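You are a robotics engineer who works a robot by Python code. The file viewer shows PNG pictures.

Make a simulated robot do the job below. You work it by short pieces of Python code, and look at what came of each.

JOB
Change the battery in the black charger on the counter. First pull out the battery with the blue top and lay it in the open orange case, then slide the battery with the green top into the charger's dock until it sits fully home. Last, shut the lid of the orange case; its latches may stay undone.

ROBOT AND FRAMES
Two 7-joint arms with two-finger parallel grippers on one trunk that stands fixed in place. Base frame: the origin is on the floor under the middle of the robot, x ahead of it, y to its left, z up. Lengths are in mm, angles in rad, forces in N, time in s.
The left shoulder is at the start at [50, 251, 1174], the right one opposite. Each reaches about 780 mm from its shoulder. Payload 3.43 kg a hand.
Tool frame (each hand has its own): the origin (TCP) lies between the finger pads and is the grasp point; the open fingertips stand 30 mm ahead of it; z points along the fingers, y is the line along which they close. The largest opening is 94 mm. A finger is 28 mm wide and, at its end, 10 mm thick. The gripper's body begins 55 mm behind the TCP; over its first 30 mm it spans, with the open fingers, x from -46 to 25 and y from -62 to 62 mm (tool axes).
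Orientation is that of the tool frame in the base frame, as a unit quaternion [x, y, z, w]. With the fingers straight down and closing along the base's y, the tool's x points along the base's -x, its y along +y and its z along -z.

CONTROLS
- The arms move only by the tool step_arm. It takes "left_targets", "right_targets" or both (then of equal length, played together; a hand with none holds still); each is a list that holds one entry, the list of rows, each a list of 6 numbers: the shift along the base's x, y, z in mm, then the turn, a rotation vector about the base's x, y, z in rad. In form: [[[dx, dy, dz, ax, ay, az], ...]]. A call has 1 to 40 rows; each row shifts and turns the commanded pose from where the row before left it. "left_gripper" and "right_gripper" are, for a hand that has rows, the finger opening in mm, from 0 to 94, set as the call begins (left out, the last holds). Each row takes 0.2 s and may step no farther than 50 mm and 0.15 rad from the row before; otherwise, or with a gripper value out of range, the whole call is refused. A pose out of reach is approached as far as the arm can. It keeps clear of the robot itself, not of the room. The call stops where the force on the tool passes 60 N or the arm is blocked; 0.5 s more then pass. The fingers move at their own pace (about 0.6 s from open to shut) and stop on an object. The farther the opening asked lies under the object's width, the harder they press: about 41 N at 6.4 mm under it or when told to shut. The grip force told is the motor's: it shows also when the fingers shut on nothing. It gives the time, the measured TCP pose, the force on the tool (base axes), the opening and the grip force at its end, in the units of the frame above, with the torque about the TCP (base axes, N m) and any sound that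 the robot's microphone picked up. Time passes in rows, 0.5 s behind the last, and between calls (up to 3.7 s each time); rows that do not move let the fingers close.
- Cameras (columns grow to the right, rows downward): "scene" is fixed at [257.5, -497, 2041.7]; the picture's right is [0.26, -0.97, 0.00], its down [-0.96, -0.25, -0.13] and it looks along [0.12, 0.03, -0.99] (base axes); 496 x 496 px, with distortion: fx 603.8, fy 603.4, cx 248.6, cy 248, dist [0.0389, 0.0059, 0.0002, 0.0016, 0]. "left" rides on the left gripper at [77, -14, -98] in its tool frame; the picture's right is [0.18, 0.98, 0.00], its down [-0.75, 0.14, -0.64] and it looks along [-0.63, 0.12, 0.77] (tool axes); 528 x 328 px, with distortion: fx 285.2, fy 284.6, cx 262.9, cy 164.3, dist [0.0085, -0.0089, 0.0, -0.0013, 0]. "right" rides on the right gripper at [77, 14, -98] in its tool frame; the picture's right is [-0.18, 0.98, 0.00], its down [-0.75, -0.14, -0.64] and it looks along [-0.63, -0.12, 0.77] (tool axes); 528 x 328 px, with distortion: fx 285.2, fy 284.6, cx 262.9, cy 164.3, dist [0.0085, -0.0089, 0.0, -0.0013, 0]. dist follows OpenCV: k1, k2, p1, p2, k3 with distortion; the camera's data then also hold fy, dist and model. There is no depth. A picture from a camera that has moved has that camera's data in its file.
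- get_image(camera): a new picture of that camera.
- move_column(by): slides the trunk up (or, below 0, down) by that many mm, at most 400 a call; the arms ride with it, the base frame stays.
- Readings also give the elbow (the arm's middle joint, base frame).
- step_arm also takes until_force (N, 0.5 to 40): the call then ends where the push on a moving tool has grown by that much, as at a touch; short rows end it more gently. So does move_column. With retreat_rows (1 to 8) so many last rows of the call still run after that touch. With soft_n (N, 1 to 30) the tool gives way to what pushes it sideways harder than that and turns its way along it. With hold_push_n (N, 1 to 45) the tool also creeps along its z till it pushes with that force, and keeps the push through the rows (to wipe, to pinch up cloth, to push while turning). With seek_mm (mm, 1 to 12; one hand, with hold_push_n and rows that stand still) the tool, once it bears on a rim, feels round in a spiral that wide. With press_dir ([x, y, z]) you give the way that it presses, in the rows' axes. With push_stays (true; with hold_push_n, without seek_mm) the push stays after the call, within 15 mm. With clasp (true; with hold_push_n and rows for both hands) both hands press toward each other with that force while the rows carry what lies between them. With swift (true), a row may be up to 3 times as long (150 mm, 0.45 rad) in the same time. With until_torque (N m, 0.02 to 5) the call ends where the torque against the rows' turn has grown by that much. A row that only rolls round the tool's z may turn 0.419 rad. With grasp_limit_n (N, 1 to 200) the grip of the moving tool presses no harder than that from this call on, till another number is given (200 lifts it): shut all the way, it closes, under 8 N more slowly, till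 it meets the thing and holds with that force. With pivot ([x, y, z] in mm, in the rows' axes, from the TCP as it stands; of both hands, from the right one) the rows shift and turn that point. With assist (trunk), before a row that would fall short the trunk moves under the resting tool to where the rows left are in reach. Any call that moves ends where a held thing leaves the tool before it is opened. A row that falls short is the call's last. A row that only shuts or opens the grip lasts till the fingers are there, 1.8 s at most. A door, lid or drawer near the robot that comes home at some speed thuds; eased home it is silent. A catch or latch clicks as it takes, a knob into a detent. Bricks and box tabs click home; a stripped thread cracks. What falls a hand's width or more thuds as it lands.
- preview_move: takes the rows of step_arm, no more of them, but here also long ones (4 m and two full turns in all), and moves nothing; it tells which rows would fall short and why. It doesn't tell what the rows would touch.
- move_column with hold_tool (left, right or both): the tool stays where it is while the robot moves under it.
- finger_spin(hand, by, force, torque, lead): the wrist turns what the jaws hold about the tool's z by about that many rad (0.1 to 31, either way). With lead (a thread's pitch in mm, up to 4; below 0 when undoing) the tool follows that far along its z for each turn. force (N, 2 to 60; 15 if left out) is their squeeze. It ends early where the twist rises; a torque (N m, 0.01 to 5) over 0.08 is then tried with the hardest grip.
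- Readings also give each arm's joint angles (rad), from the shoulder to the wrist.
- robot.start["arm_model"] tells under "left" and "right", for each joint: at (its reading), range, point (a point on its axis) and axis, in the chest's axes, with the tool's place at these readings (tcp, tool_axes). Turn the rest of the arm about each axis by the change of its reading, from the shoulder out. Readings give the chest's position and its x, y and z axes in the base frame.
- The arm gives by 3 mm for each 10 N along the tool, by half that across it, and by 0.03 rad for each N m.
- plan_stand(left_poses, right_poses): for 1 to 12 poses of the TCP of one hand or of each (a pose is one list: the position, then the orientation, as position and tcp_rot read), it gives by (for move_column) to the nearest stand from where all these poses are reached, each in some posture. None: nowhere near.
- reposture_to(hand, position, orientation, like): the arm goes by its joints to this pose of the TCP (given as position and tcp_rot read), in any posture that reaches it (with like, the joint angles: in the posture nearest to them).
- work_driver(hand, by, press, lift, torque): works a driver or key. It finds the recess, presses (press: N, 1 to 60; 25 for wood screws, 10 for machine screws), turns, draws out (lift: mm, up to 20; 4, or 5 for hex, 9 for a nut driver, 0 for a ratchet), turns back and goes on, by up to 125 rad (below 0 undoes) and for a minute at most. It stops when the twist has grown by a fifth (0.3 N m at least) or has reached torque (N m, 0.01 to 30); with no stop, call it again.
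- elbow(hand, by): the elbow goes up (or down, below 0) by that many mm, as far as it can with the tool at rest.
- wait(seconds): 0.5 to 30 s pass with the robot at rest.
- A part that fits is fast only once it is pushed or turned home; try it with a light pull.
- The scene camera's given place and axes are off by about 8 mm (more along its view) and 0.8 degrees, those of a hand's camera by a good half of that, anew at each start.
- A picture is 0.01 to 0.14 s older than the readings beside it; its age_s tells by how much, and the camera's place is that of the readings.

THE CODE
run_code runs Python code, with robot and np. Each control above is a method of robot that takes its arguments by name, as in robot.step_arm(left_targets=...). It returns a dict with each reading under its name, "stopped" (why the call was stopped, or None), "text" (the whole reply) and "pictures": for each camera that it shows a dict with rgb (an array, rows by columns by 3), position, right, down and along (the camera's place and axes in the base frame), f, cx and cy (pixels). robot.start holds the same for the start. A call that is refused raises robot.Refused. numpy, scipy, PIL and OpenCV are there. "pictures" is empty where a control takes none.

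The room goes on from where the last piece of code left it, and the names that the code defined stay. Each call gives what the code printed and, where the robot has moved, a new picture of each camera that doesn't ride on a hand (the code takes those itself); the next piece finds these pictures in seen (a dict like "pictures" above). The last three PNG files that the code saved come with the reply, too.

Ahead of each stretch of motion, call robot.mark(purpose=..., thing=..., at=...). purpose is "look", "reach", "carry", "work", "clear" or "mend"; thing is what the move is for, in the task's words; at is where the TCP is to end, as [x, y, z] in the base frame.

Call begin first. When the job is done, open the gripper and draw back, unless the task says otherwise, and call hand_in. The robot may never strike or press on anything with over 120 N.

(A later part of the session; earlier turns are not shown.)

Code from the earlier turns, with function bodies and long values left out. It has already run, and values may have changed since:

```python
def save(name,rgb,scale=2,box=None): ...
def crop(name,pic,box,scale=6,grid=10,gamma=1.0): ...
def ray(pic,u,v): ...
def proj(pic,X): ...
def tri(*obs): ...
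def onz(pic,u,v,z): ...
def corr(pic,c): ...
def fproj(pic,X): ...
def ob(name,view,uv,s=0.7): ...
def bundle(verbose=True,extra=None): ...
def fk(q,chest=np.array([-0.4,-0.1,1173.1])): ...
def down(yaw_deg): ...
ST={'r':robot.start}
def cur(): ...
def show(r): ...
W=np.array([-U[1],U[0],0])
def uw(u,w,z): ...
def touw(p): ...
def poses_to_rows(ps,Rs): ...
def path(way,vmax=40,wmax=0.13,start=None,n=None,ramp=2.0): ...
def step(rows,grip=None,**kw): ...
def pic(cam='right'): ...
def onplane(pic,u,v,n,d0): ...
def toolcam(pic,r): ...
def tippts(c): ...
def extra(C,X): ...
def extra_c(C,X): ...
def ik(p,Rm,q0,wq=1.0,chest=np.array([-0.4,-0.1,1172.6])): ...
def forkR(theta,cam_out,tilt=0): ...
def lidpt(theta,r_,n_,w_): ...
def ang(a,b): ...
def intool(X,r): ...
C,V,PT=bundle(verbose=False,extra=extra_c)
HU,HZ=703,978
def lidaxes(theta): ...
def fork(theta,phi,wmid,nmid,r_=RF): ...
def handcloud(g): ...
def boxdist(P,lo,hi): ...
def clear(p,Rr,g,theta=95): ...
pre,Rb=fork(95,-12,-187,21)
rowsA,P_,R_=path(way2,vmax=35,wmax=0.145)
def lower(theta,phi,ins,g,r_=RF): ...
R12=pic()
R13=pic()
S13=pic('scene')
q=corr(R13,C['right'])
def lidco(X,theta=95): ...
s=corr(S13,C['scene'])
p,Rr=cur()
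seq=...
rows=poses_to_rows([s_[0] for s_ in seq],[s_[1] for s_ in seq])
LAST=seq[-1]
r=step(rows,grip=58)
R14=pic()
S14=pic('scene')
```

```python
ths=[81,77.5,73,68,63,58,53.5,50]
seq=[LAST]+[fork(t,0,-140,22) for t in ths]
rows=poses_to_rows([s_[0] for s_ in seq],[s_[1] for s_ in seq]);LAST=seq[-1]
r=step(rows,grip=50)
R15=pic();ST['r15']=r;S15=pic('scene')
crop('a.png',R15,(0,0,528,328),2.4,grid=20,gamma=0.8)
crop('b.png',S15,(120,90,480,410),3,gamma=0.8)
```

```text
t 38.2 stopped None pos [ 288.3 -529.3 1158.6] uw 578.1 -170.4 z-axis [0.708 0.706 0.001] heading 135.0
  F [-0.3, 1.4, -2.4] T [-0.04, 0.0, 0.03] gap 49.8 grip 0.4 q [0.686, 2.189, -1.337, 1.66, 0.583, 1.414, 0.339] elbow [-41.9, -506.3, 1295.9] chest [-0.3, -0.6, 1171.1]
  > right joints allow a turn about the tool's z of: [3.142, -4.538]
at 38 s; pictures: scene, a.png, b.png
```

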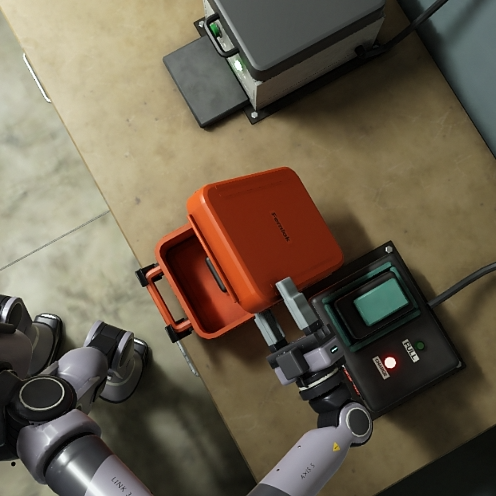

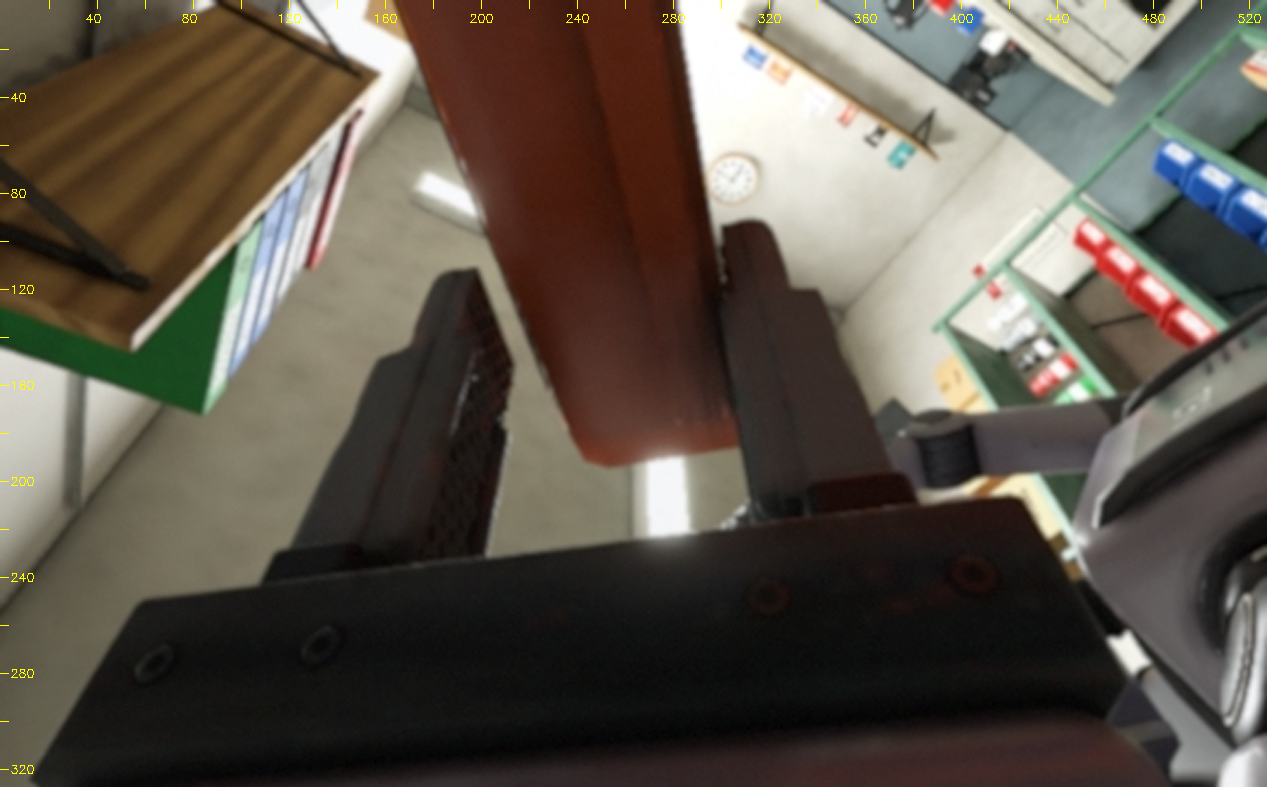

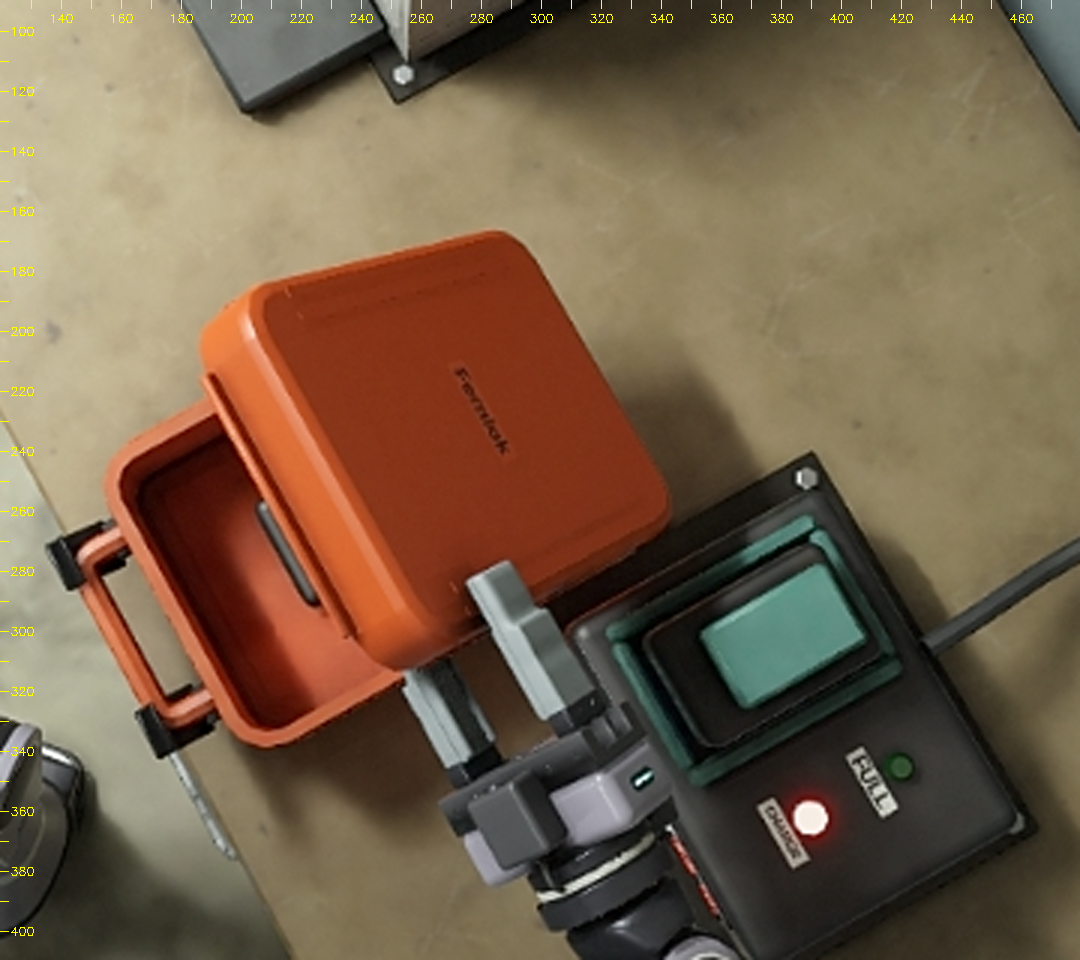

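```python
ths=[47,44,40,35.5,31,26.5,22,17.5,13.5,10.5,9]
phs=[2,5.5,10,15,20,25,30,35,39.5,43,45]
gs=[72]+[94]*10
ss=np.linspace(26,17,11)
seq=[LAST]+[lower(t,ph,s_*np.cos(np.radians(ph)),g) for t,ph,g,s_ in zip(ths,phs,gs,ss)]
rows=poses_to_rows([s_[0] for s_ in seq],[s_[1] for s_ in seq])
for s_,rw in zip(seq[1:],rows): print(touw(s_[0]).round(),np.linalg.norm(rw[:3]).round(1),np.linalg.norm(rw[3:]).round(3),clear(*s_,94)['case'],clear(*s_,94)['chg'])
pv=robot.preview_move(right_targets=[rows]);print(pv['text'])
if pv['text'].startswith('every row'):
    r=step(rows,grip=94);LAST=seq[-1]
    R16=pic();ST['r16']=r;S16=pic('scene')
    crop('a.png',R16,(0,0,528,328),2.4,grid=20,gamma=0.7)
    crop('b.png',S16,(120,150,400,410),4,gamma=0.8)
```

```text
[ 581. -169. 1162.] 3.3 0.063 123.8 90.0
[ 579. -166. 1163.] 3.2 0.08 128.9 96.0
[ 566. -164. 1154.] 15.8 0.105 121.2 96.0
[ 553. -160. 1143.] 18.0 0.117 107.7 96.0
[ 540. -157. 1130.] 18.2 0.117 92.4 97.0
[ 529. -154. 1117.] 18.4 0.117 76.8 98.0
[ 518. -151. 1102.] 18.5 0.117 60.8 98.0
[ 508. -147. 1086.] 18.7 0.117 44.8 99.0
[ 501. -145. 1071.] 16.7 0.105 30.5 100.0
[ 496. -143. 1060.] 12.5 0.08 20.0 100.0
[ 494. -142. 1054.] 6.1 0.044 15.1 101.0
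every row is in reach
t 40.8 stopped None pos [ 247.6 -450.5 1054. ] uw 493.6 -143.5 z-axis [ 0.42   0.577 -0.7  ] heading 135.1
  F [-1.6, -0.6, -2.8] T [-0.01, 0.03, 0.02] gap 94.1 grip 1.7 q [0.553, 2.393, -1.178, 2.084, -0.072, 0.942, -0.106] elbow [-49.4, -467.0, 1349.1] chest [0.0, -0.8, 1172.3]
  > right joints allow a turn about the tool's z of: [3.491, -3.665]
at 41 s; pictures: scene, a.png, b.png
```

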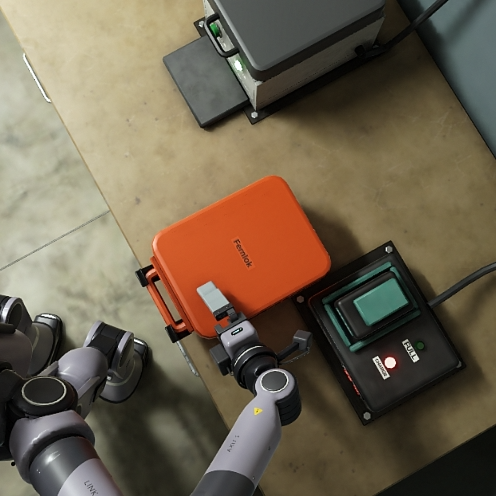

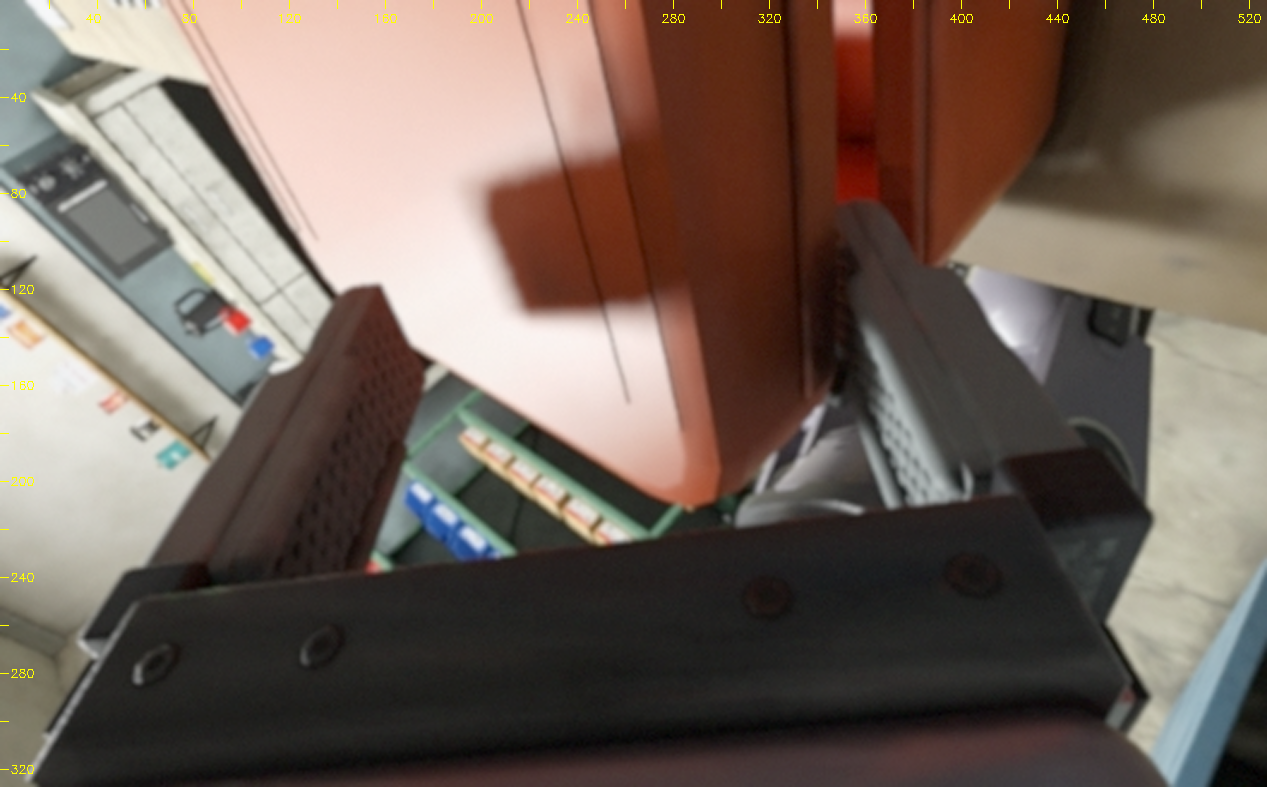

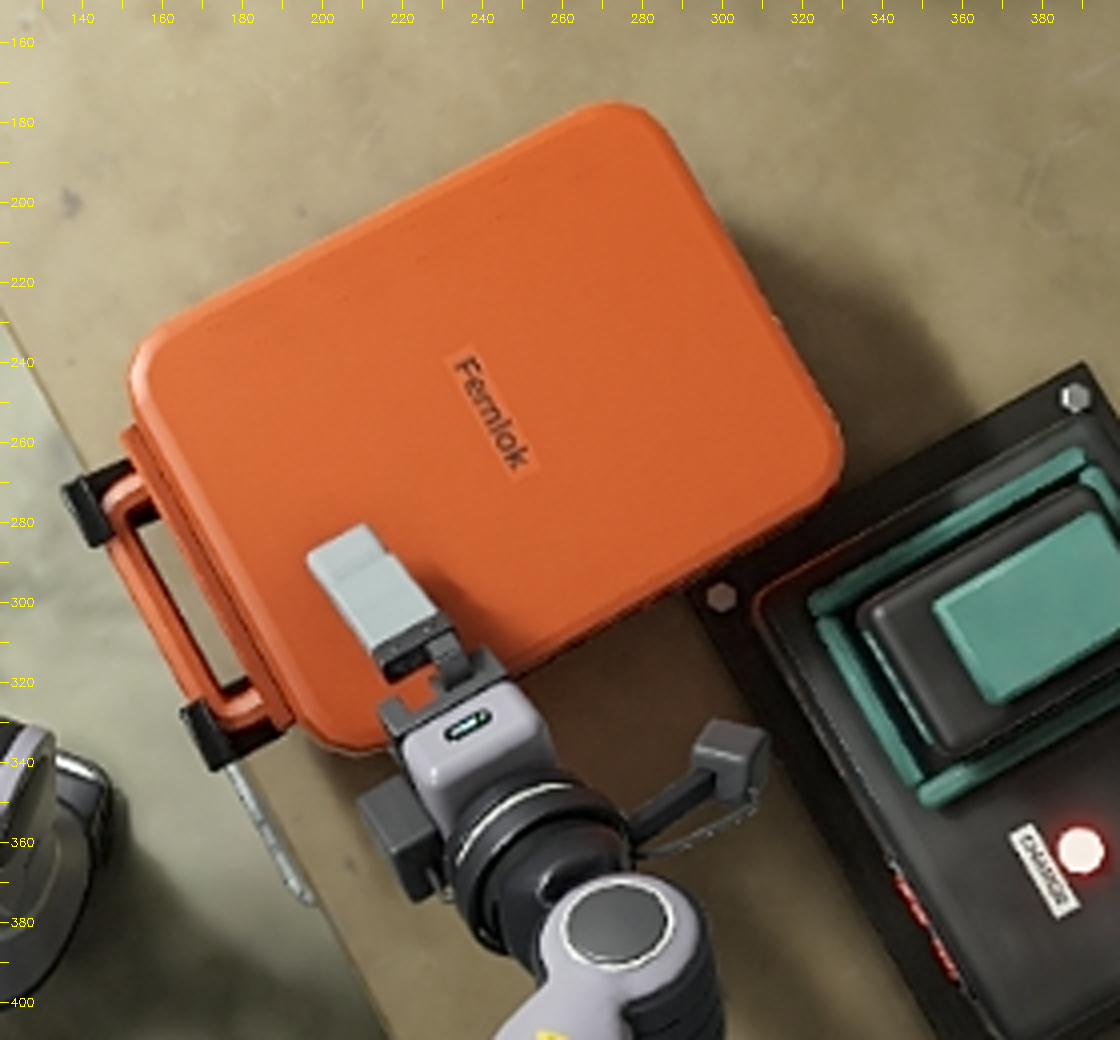

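```python
q=corr(R16,C['right']);p,Rr=cur()
print('tip inner edge',[touw(p+Rr.apply([x,47,30])).round(1) for x in (14,-14)],'outer',[touw(p+Rr.apply([x,57,30])).round(1) for x in (14,-14)])
for w in (-164,-166,-168):
    print(w,'lid edge',[touw(onplane(q,*px,W,w)).round(1) for px in ((347,5),(347.5,80),(348,140))],'rim outer',[touw(onplane(q,*px,W,w)).round(1) for px in ((373,5),(375,75))],'rim inner',[touw(onplane(q,*px,W,w+9)).round(1) for px in ((363,5),(365.5,75))])
print('lid edge on finger plane',[ (Rr.inv().apply(onplane(q,*px,Rr.apply([0,1,0]),(p+Rr.apply([0,47,0]))@Rr.apply([0,1,0]))-p)).round(1) for px in ((347.5,90),(348,130))])
crop('a.png',R16,(300,0,450,190),6,grid=10,gamma=0.5)
```

```text
tip inner edge [array([ 499.1, -155.6,  998.1]), array([ 471.4, -155.6, 1002.4])] outer [array([ 498. , -162.7,  991.1]), array([ 470.3, -162.7,  995.4])]
-164 lid edge [array([ 537.7, -164. , 1005.6]), array([ 509.8, -164. , 1009.5]), array([ 478.8, -164. , 1013.7])] rim outer [array([ 530. , -164. ,  988.4]), array([ 498.4, -164. ,  987.9])] rim inner [array([ 526.5, -155. ,  980.5]), array([ 492.5, -155. ,  981. ])]
-166 lid edge [array([ 539.1, -166. , 1008.6]), array([ 512.1, -166. , 1012.4]), array([ 482.1, -166. , 1016.5])] rim outer [array([ 531.6, -166. ,  991.9]), array([ 501.1, -166. ,  991.4])] rim inner [array([ 528. , -157. ,  983.8]), array([ 494.9, -157. ,  984.3])]
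-168 lid edge [array([ 540.5, -168. , 1011.6]), array([ 514.4, -168. , 1015.2]), array([ 485.4, -168. , 1019.2])] rim outer [array([ 533.2, -168. ,  995.5]), array([ 503.7, -168. ,  995. ])] rim inner [array([ 529.5, -159. ,  987.2]), array([ 497.4, -159. ,  987.6])]
lid edge on finger plane [array([10.9, 47. , 29. ]), array([-11.3,  47. ,  27.7])]
at 41 s; pictures: a.png
```

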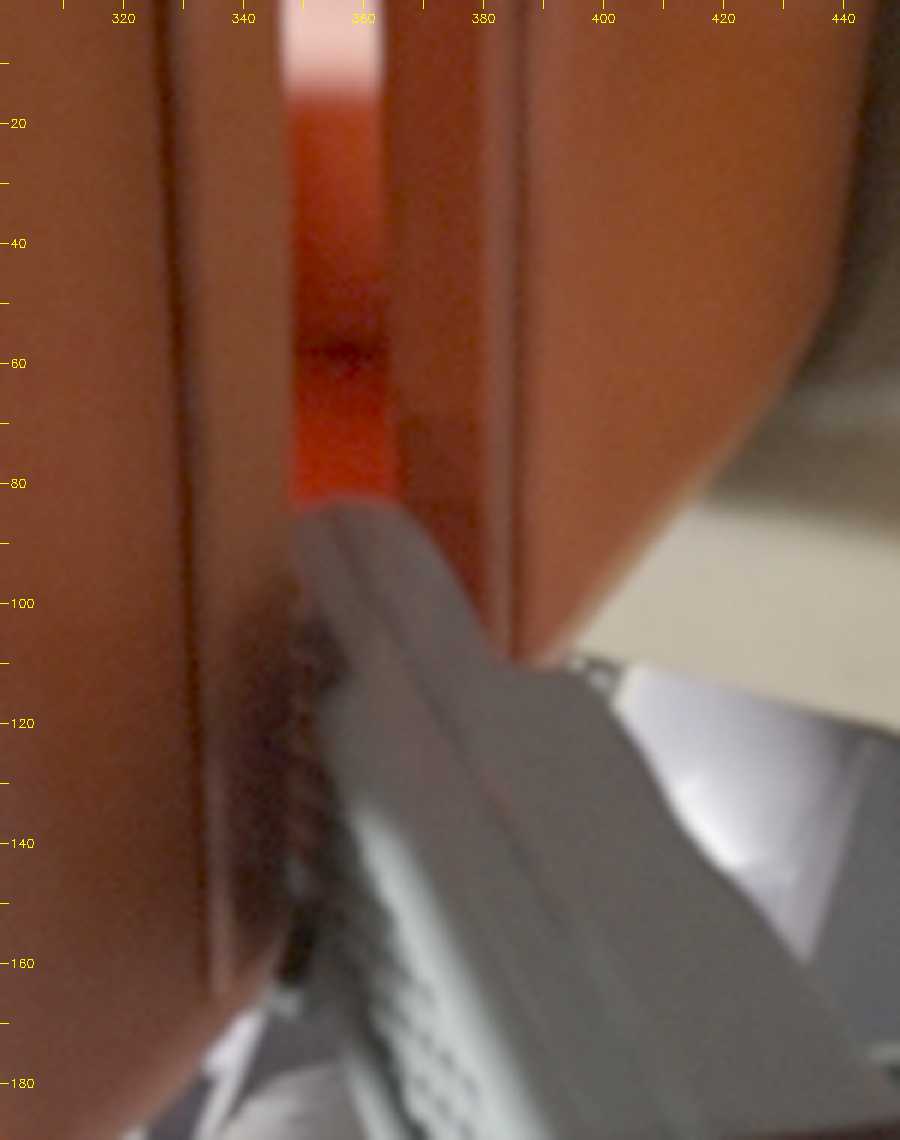

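```python
print('rim outer',[touw(onz(q,*px,977)).round(1) for px in ((380,5),(380,75))],'inner',[touw(onz(q,*px,977)).round(1) for px in ((363,5),(365.5,75))])
ins=17*np.cos(np.radians(45))
seq=[LAST]+[lower(t,45,ins,94) for t in (8.2,7.1,6.1,5.4)]
pe,Re=seq[-1]
for dw,dz in ((-1.5,-1.6),(-3,-3.1),(-4.5,-4.5),(-6,-5.8),(-7.5,-7),(-9,-8),(-11,-9),(-14,-9.5)):
    seq.append((pe+uw(0,dw,dz),Re))
rows=poses_to_rows([s_[0] for s_ in seq],[s_[1] for s_ in seq])
r=step(rows,until_force=14);LAST=seq[-1]
R17=pic();ST['r17']=r;S17=pic('scene')
crop('a.png',R17,(0,0,528,328),2.4,grid=20,gamma=0.6)
crop('b.png',S17,(120,150,400,410),4,gamma=0.8)
```

```text
rim outer [array([ 524.9, -160.8,  977. ]), array([ 490.9, -160.6,  977. ])] inner [array([ 524.9, -152.9,  977. ]), array([ 489.5, -152.6,  977. ])]
t 43.0 stopped stopped in row 9 (right hand): the force on the tool changed by as much as was asked; the commanded pose now lies on the row's line, as far along as the tool got pos [ 243.2 -446.8 1042.3] uw 487.9 -144.0 z-axis [ 0.454  0.551 -0.7  ] heading 135.5
  F [-1.1, 0.3, 4.0] T [-0.03, -0.01, 0.05] gap 93.2 grip 0.1 q [0.595, 2.393, -1.234, 2.126, -0.093, 0.867, -0.175] elbow [-61.4, -467.8, 1346.9] chest [-0.6, -0.1, 1172.9]
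  > right joints allow a turn about the tool's z of: [3.665, -3.665]
  > stopped in row 9 (right hand): the force on the tool changed by as much as was asked; the commanded pose now lies on the row's line, as far along as the tool got
at 43 s; pictures: scene, a.png, b.png
```

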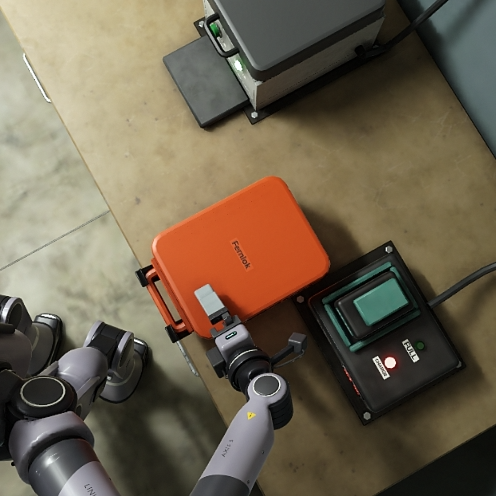

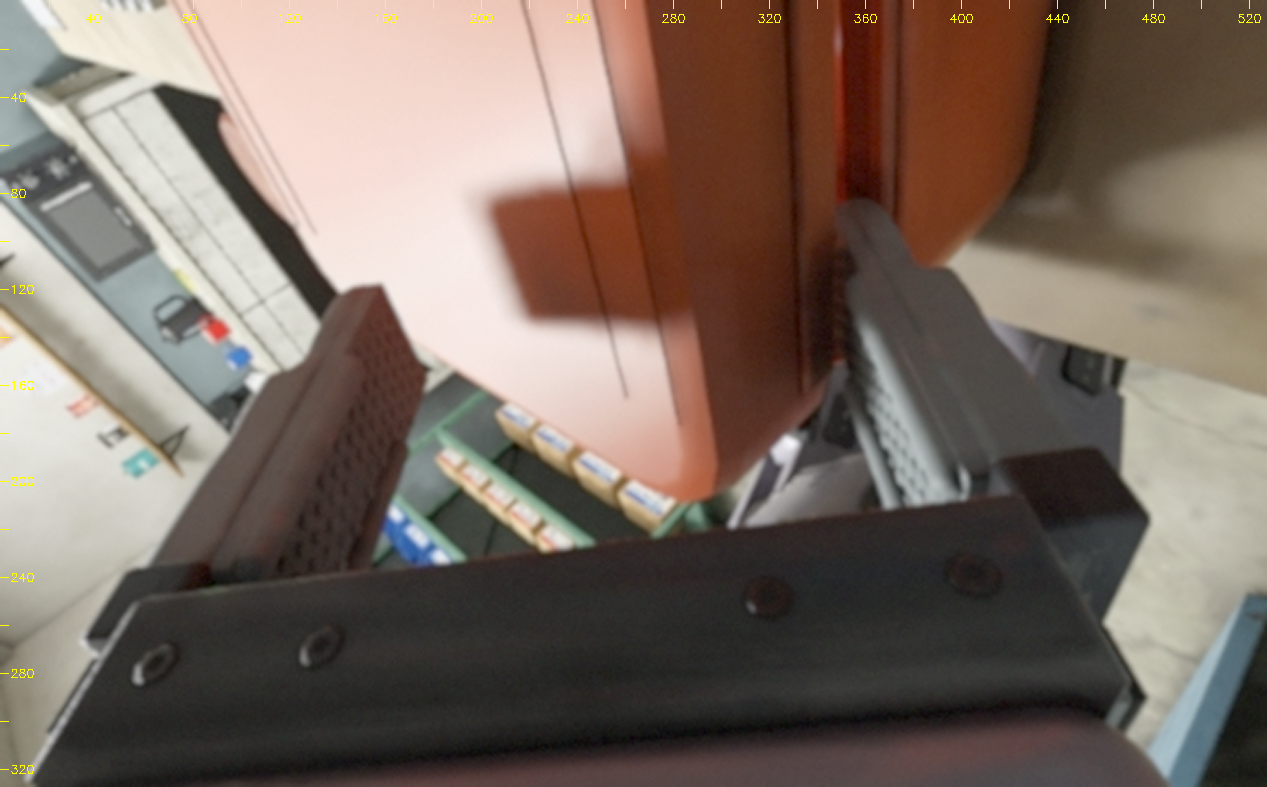

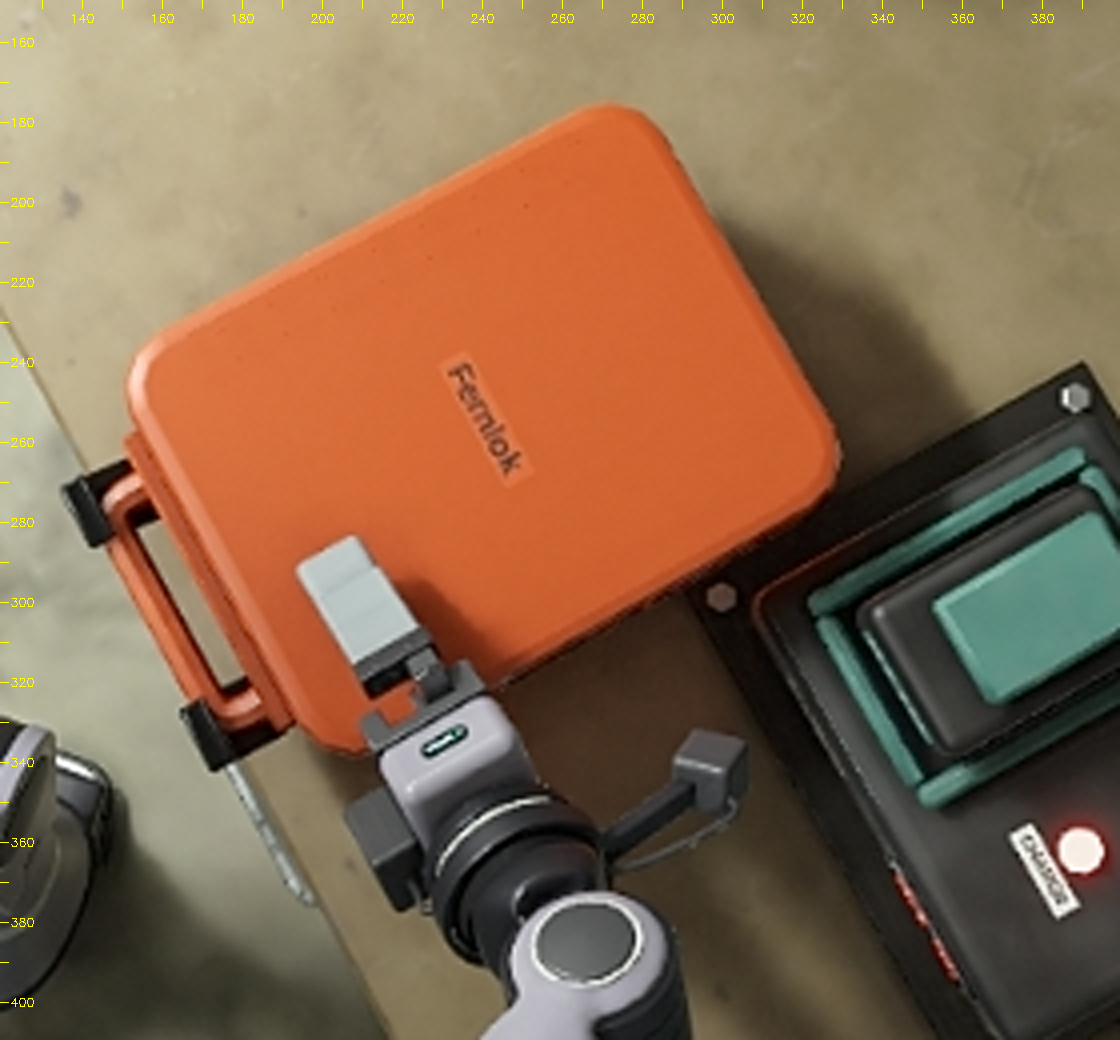

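```python
ds=[(-2.3,2.6),(-1.7,0.1),(-1.6,-0.7),(-1.5,-1.4),(-1.5,-1.5),(-1.5,-1.5),(-1.5,-1.5),(-2,-1.5),(-3,-0.5),(-3,0)]
rows=[[*map(float,uw(0,a,b)),0,0,0] for a,b in ds]
r=step(rows,until_force=18)
R18=pic();ST['r18']=r;S18=pic('scene')
crop('a.png',R18,(0,0,528,328),2.4,grid=20,gamma=0.6)
crop('b.png',S18,(120,150,400,410),4,gamma=0.8)
```

```text
t 45.4 stopped None pos [ 230.3 -462.4 1034.7] uw 489.8 -164.1 z-axis [ 0.451  0.547 -0.706] heading 135.0
  F [0.7, -0.5, -0.1] T [0.02, 0.0, -0.01] gap 93.5 grip 0.1 q [0.613, 2.393, -1.3, 2.094, -0.101, 0.897, -0.215] elbow [-63.3, -470.1, 1342.7] chest [-0.4, -0.6, 1173.0]
  > right joints allow a turn about the tool's z of: [3.84, -3.665]
  > heard: thud
at 45 s; pictures: scene, a.png, b.png
```

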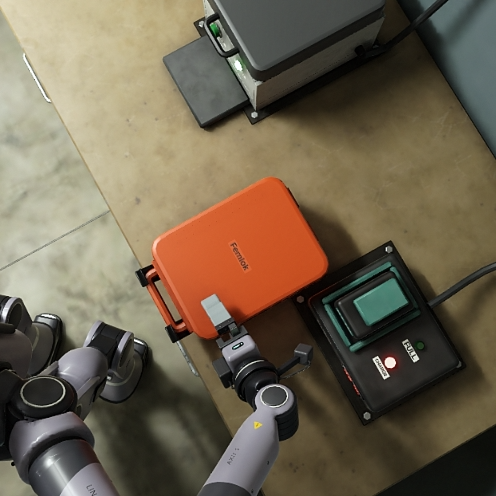

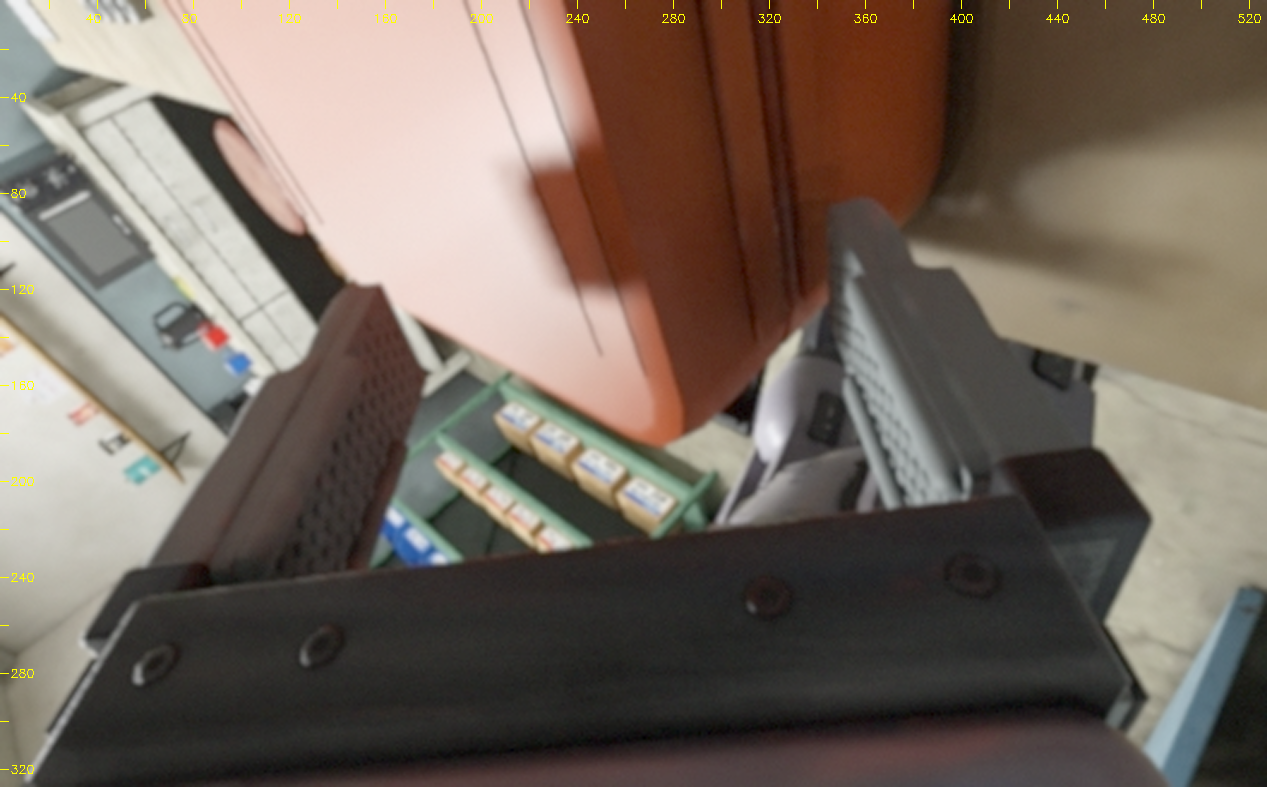

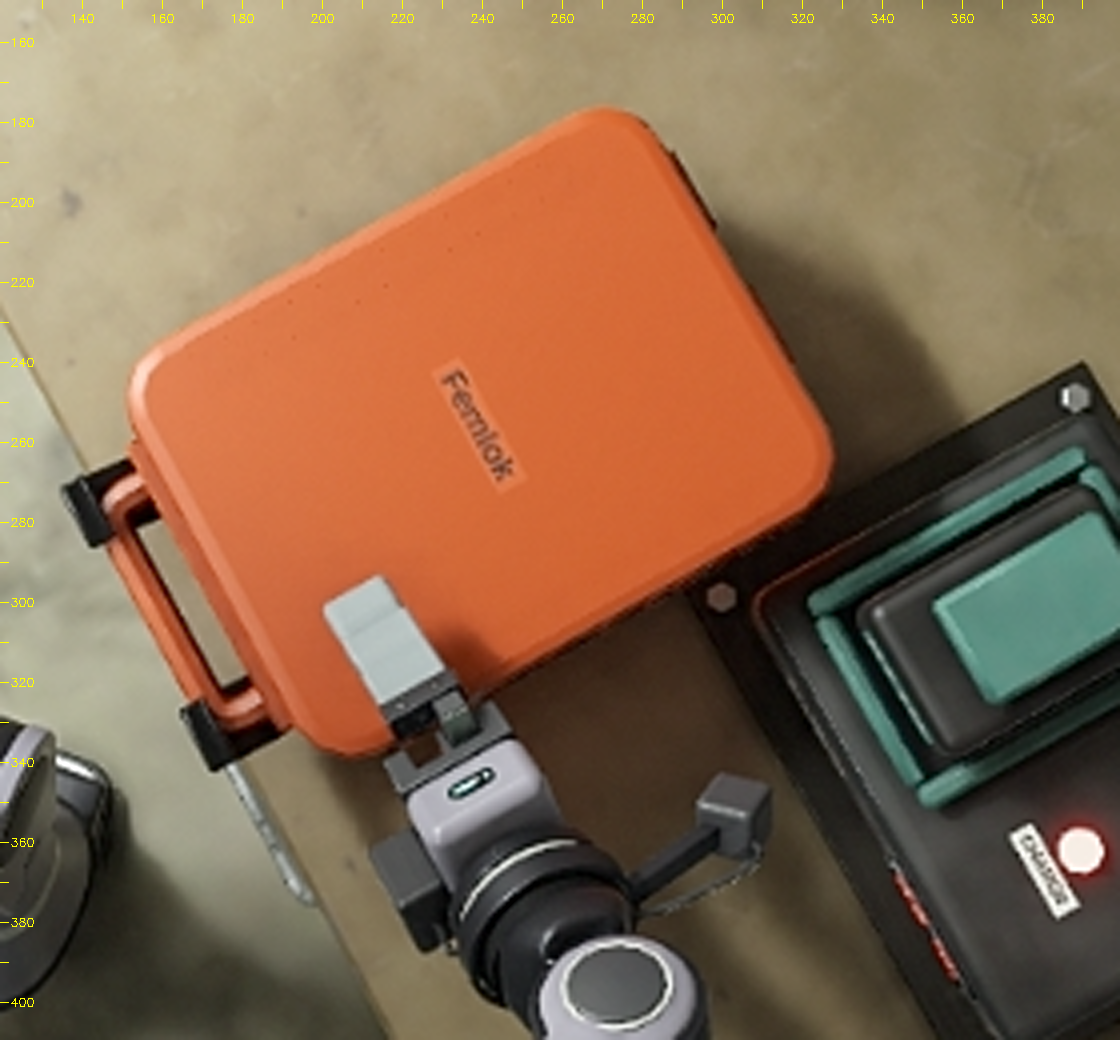

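```python
q=corr(R18,C['right'])
crop('a.png',R18,(230,0,400,190),6,grid=10,gamma=0.5)
for nm,a,b in [('lid flange line',(291,3),(314.5,140)),('lid edge',(312.5,3),(327.5,125)),('case flange line',(319.5,3),(332,115))]:
    A,B=[touw(onplane(q,*px,W,-164)) for px in (a,b)];print(nm,A.round(1),B.round(1),np.degrees(np.arctan2(B[2]-A[2],A[0]-B[0])).round(2))
p,Rr=cur()
goal=uw(490,-250,1130)
robot.mark(purpose='clear',thing='lid of the orange case',at=goal.round().tolist())
rows,P_,R_=path([(goal,Rr)],vmax=35)
pv=robot.preview_move(right_targets=[rows]);print(pv['text'])
if pv['text'].startswith('every row'):
    r=step(rows)
    R19=pic();S19=pic('scene')
    crop('b.png',R19,(0,0,528,328),2.2,grid=20,gamma=0.6)
    crop('c.png',S19,(120,150,480,430),3.3,gamma=0.8)
```

```text
lid flange line [ 540.6 -164.   993.3] [ 471.4 -164.   993.3] -0.0
lid edge [ 536.  -164.   980.8] [ 472.7 -164.   980.9] 0.12
case flange line [ 534.3 -164.   976.2] [ 476.3 -164.   976. ] -0.27
every row is in reach
t 47.0 stopped None pos [ 170.5 -522.7 1128.9] uw 490.2 -249.0 z-axis [ 0.451  0.546 -0.706] heading 134.9
  F [0.7, -0.6, -1.1] T [-0.02, 0.0, 0.0] gap 93.5 grip 0.1 q [0.742, 2.564, -1.281, 1.84, -0.14, 1.354, -0.152] elbow [-105.5, -429.6, 1353.5] chest [0.7, -0.2, 1172.2]
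  > right joints allow a turn about the tool's z of: [3.142, -3.665]
at 47 s; pictures: scene, a.png, b.png, c.png
```

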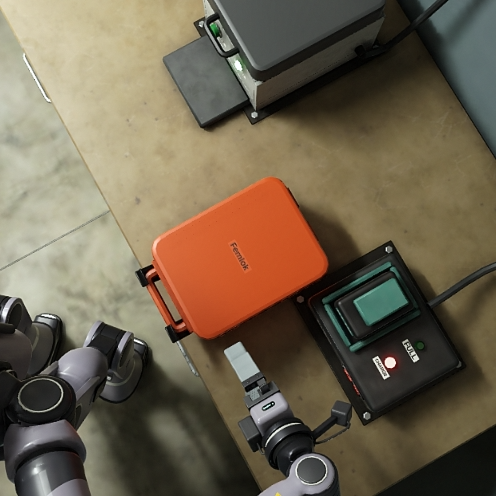

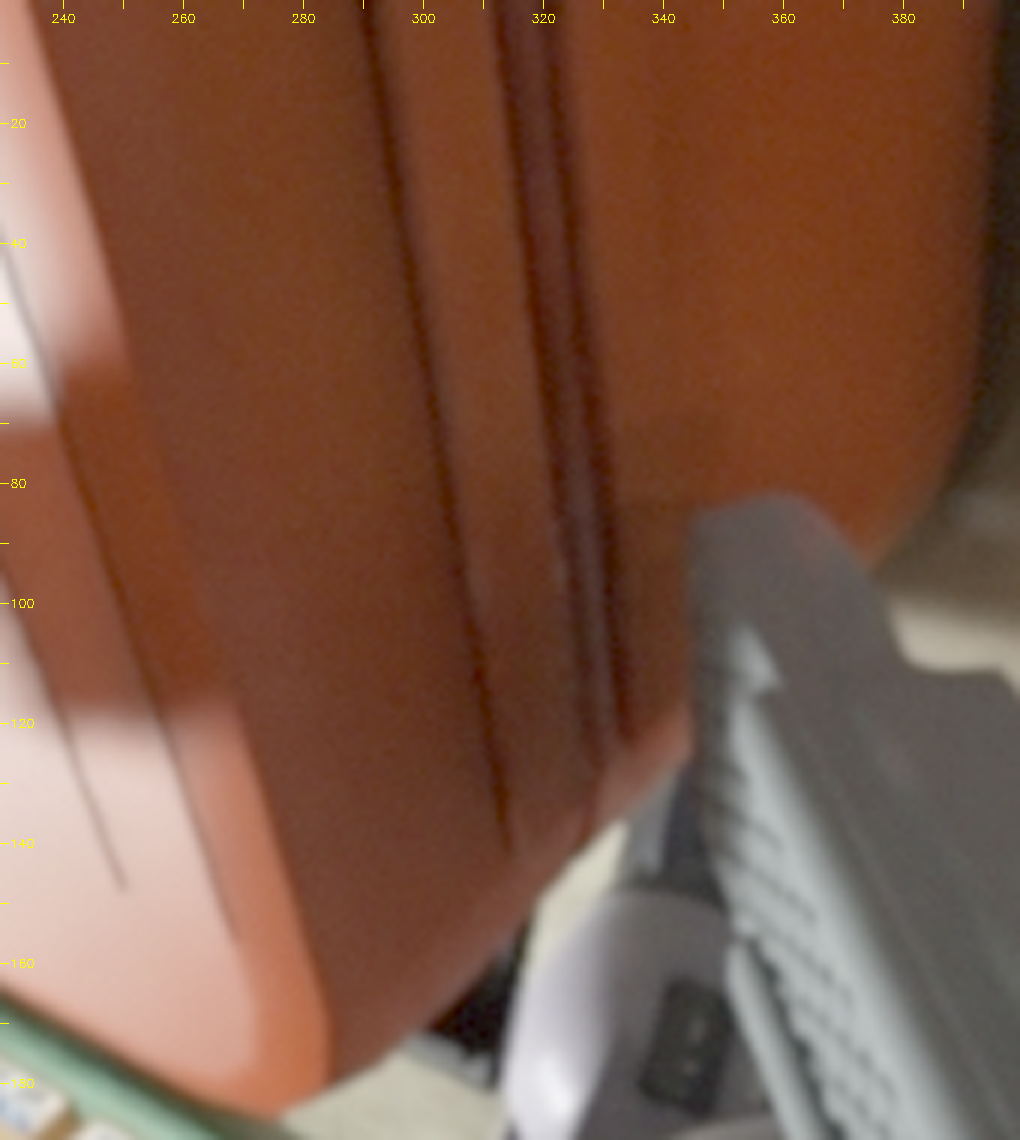

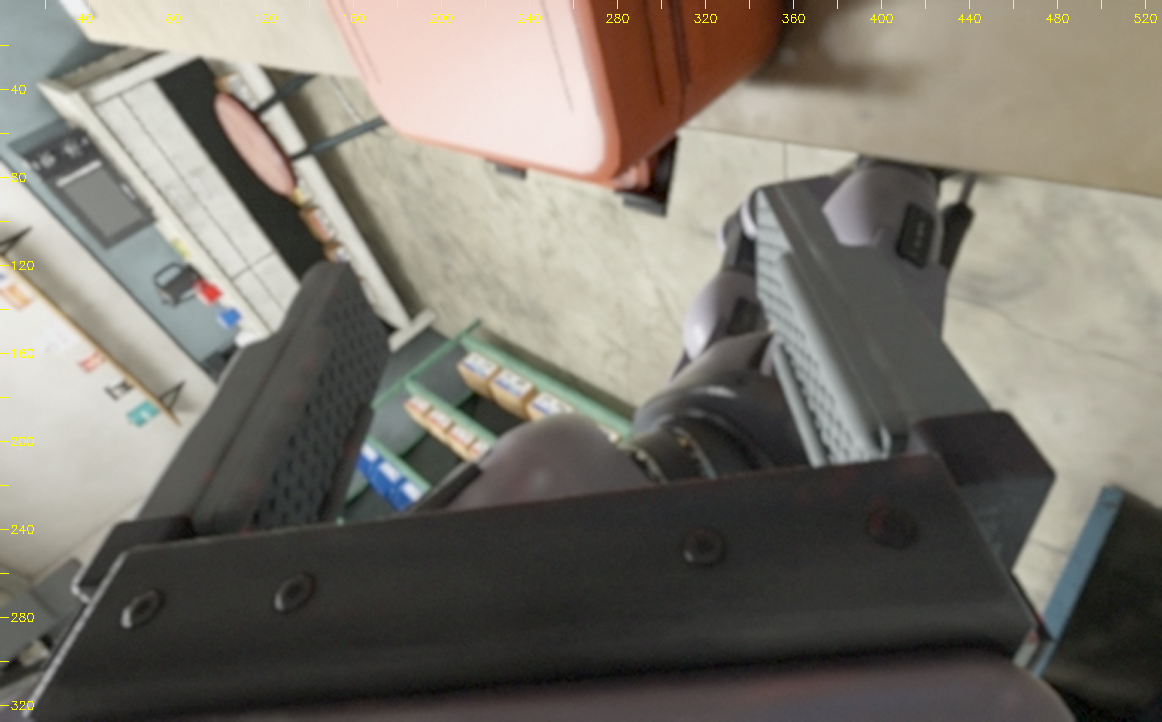

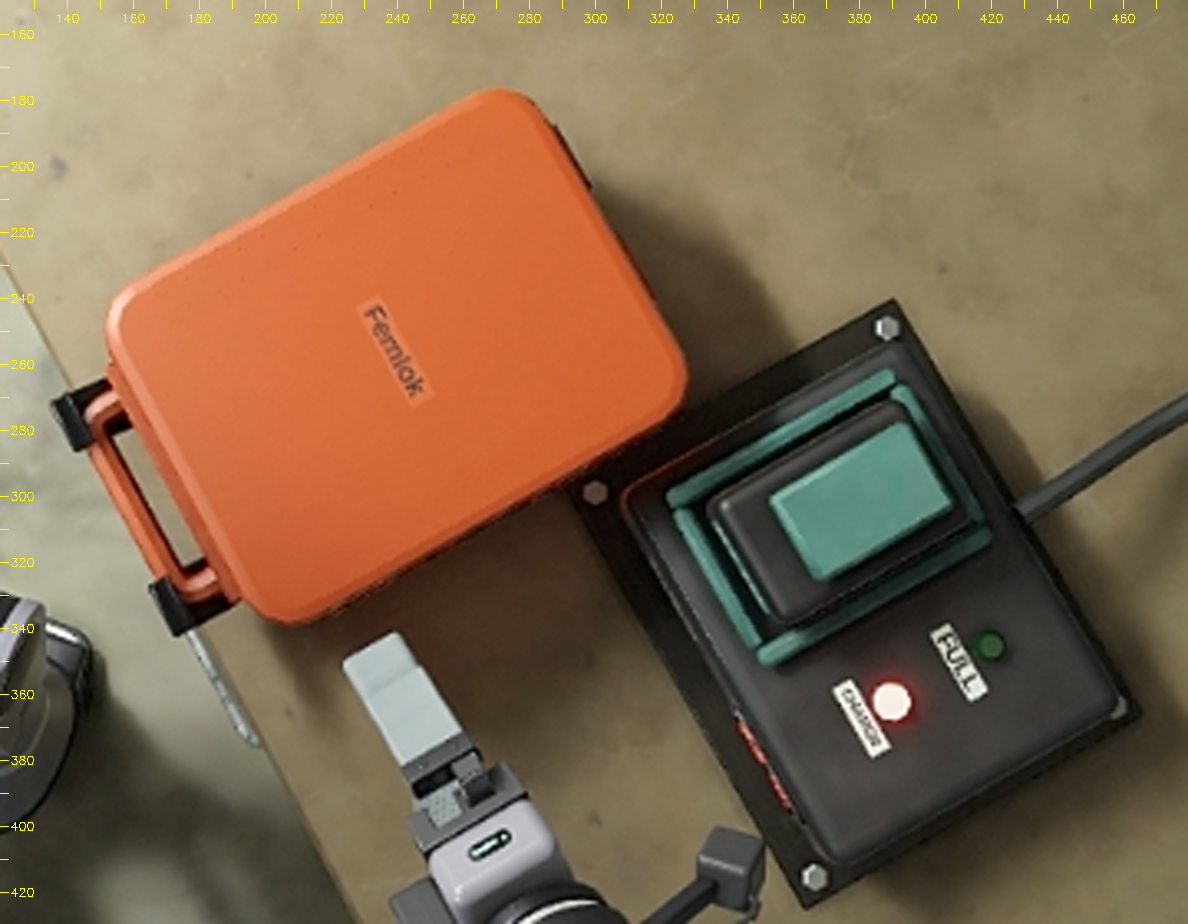

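Request:
hand_in()

```text
Handed in.
```

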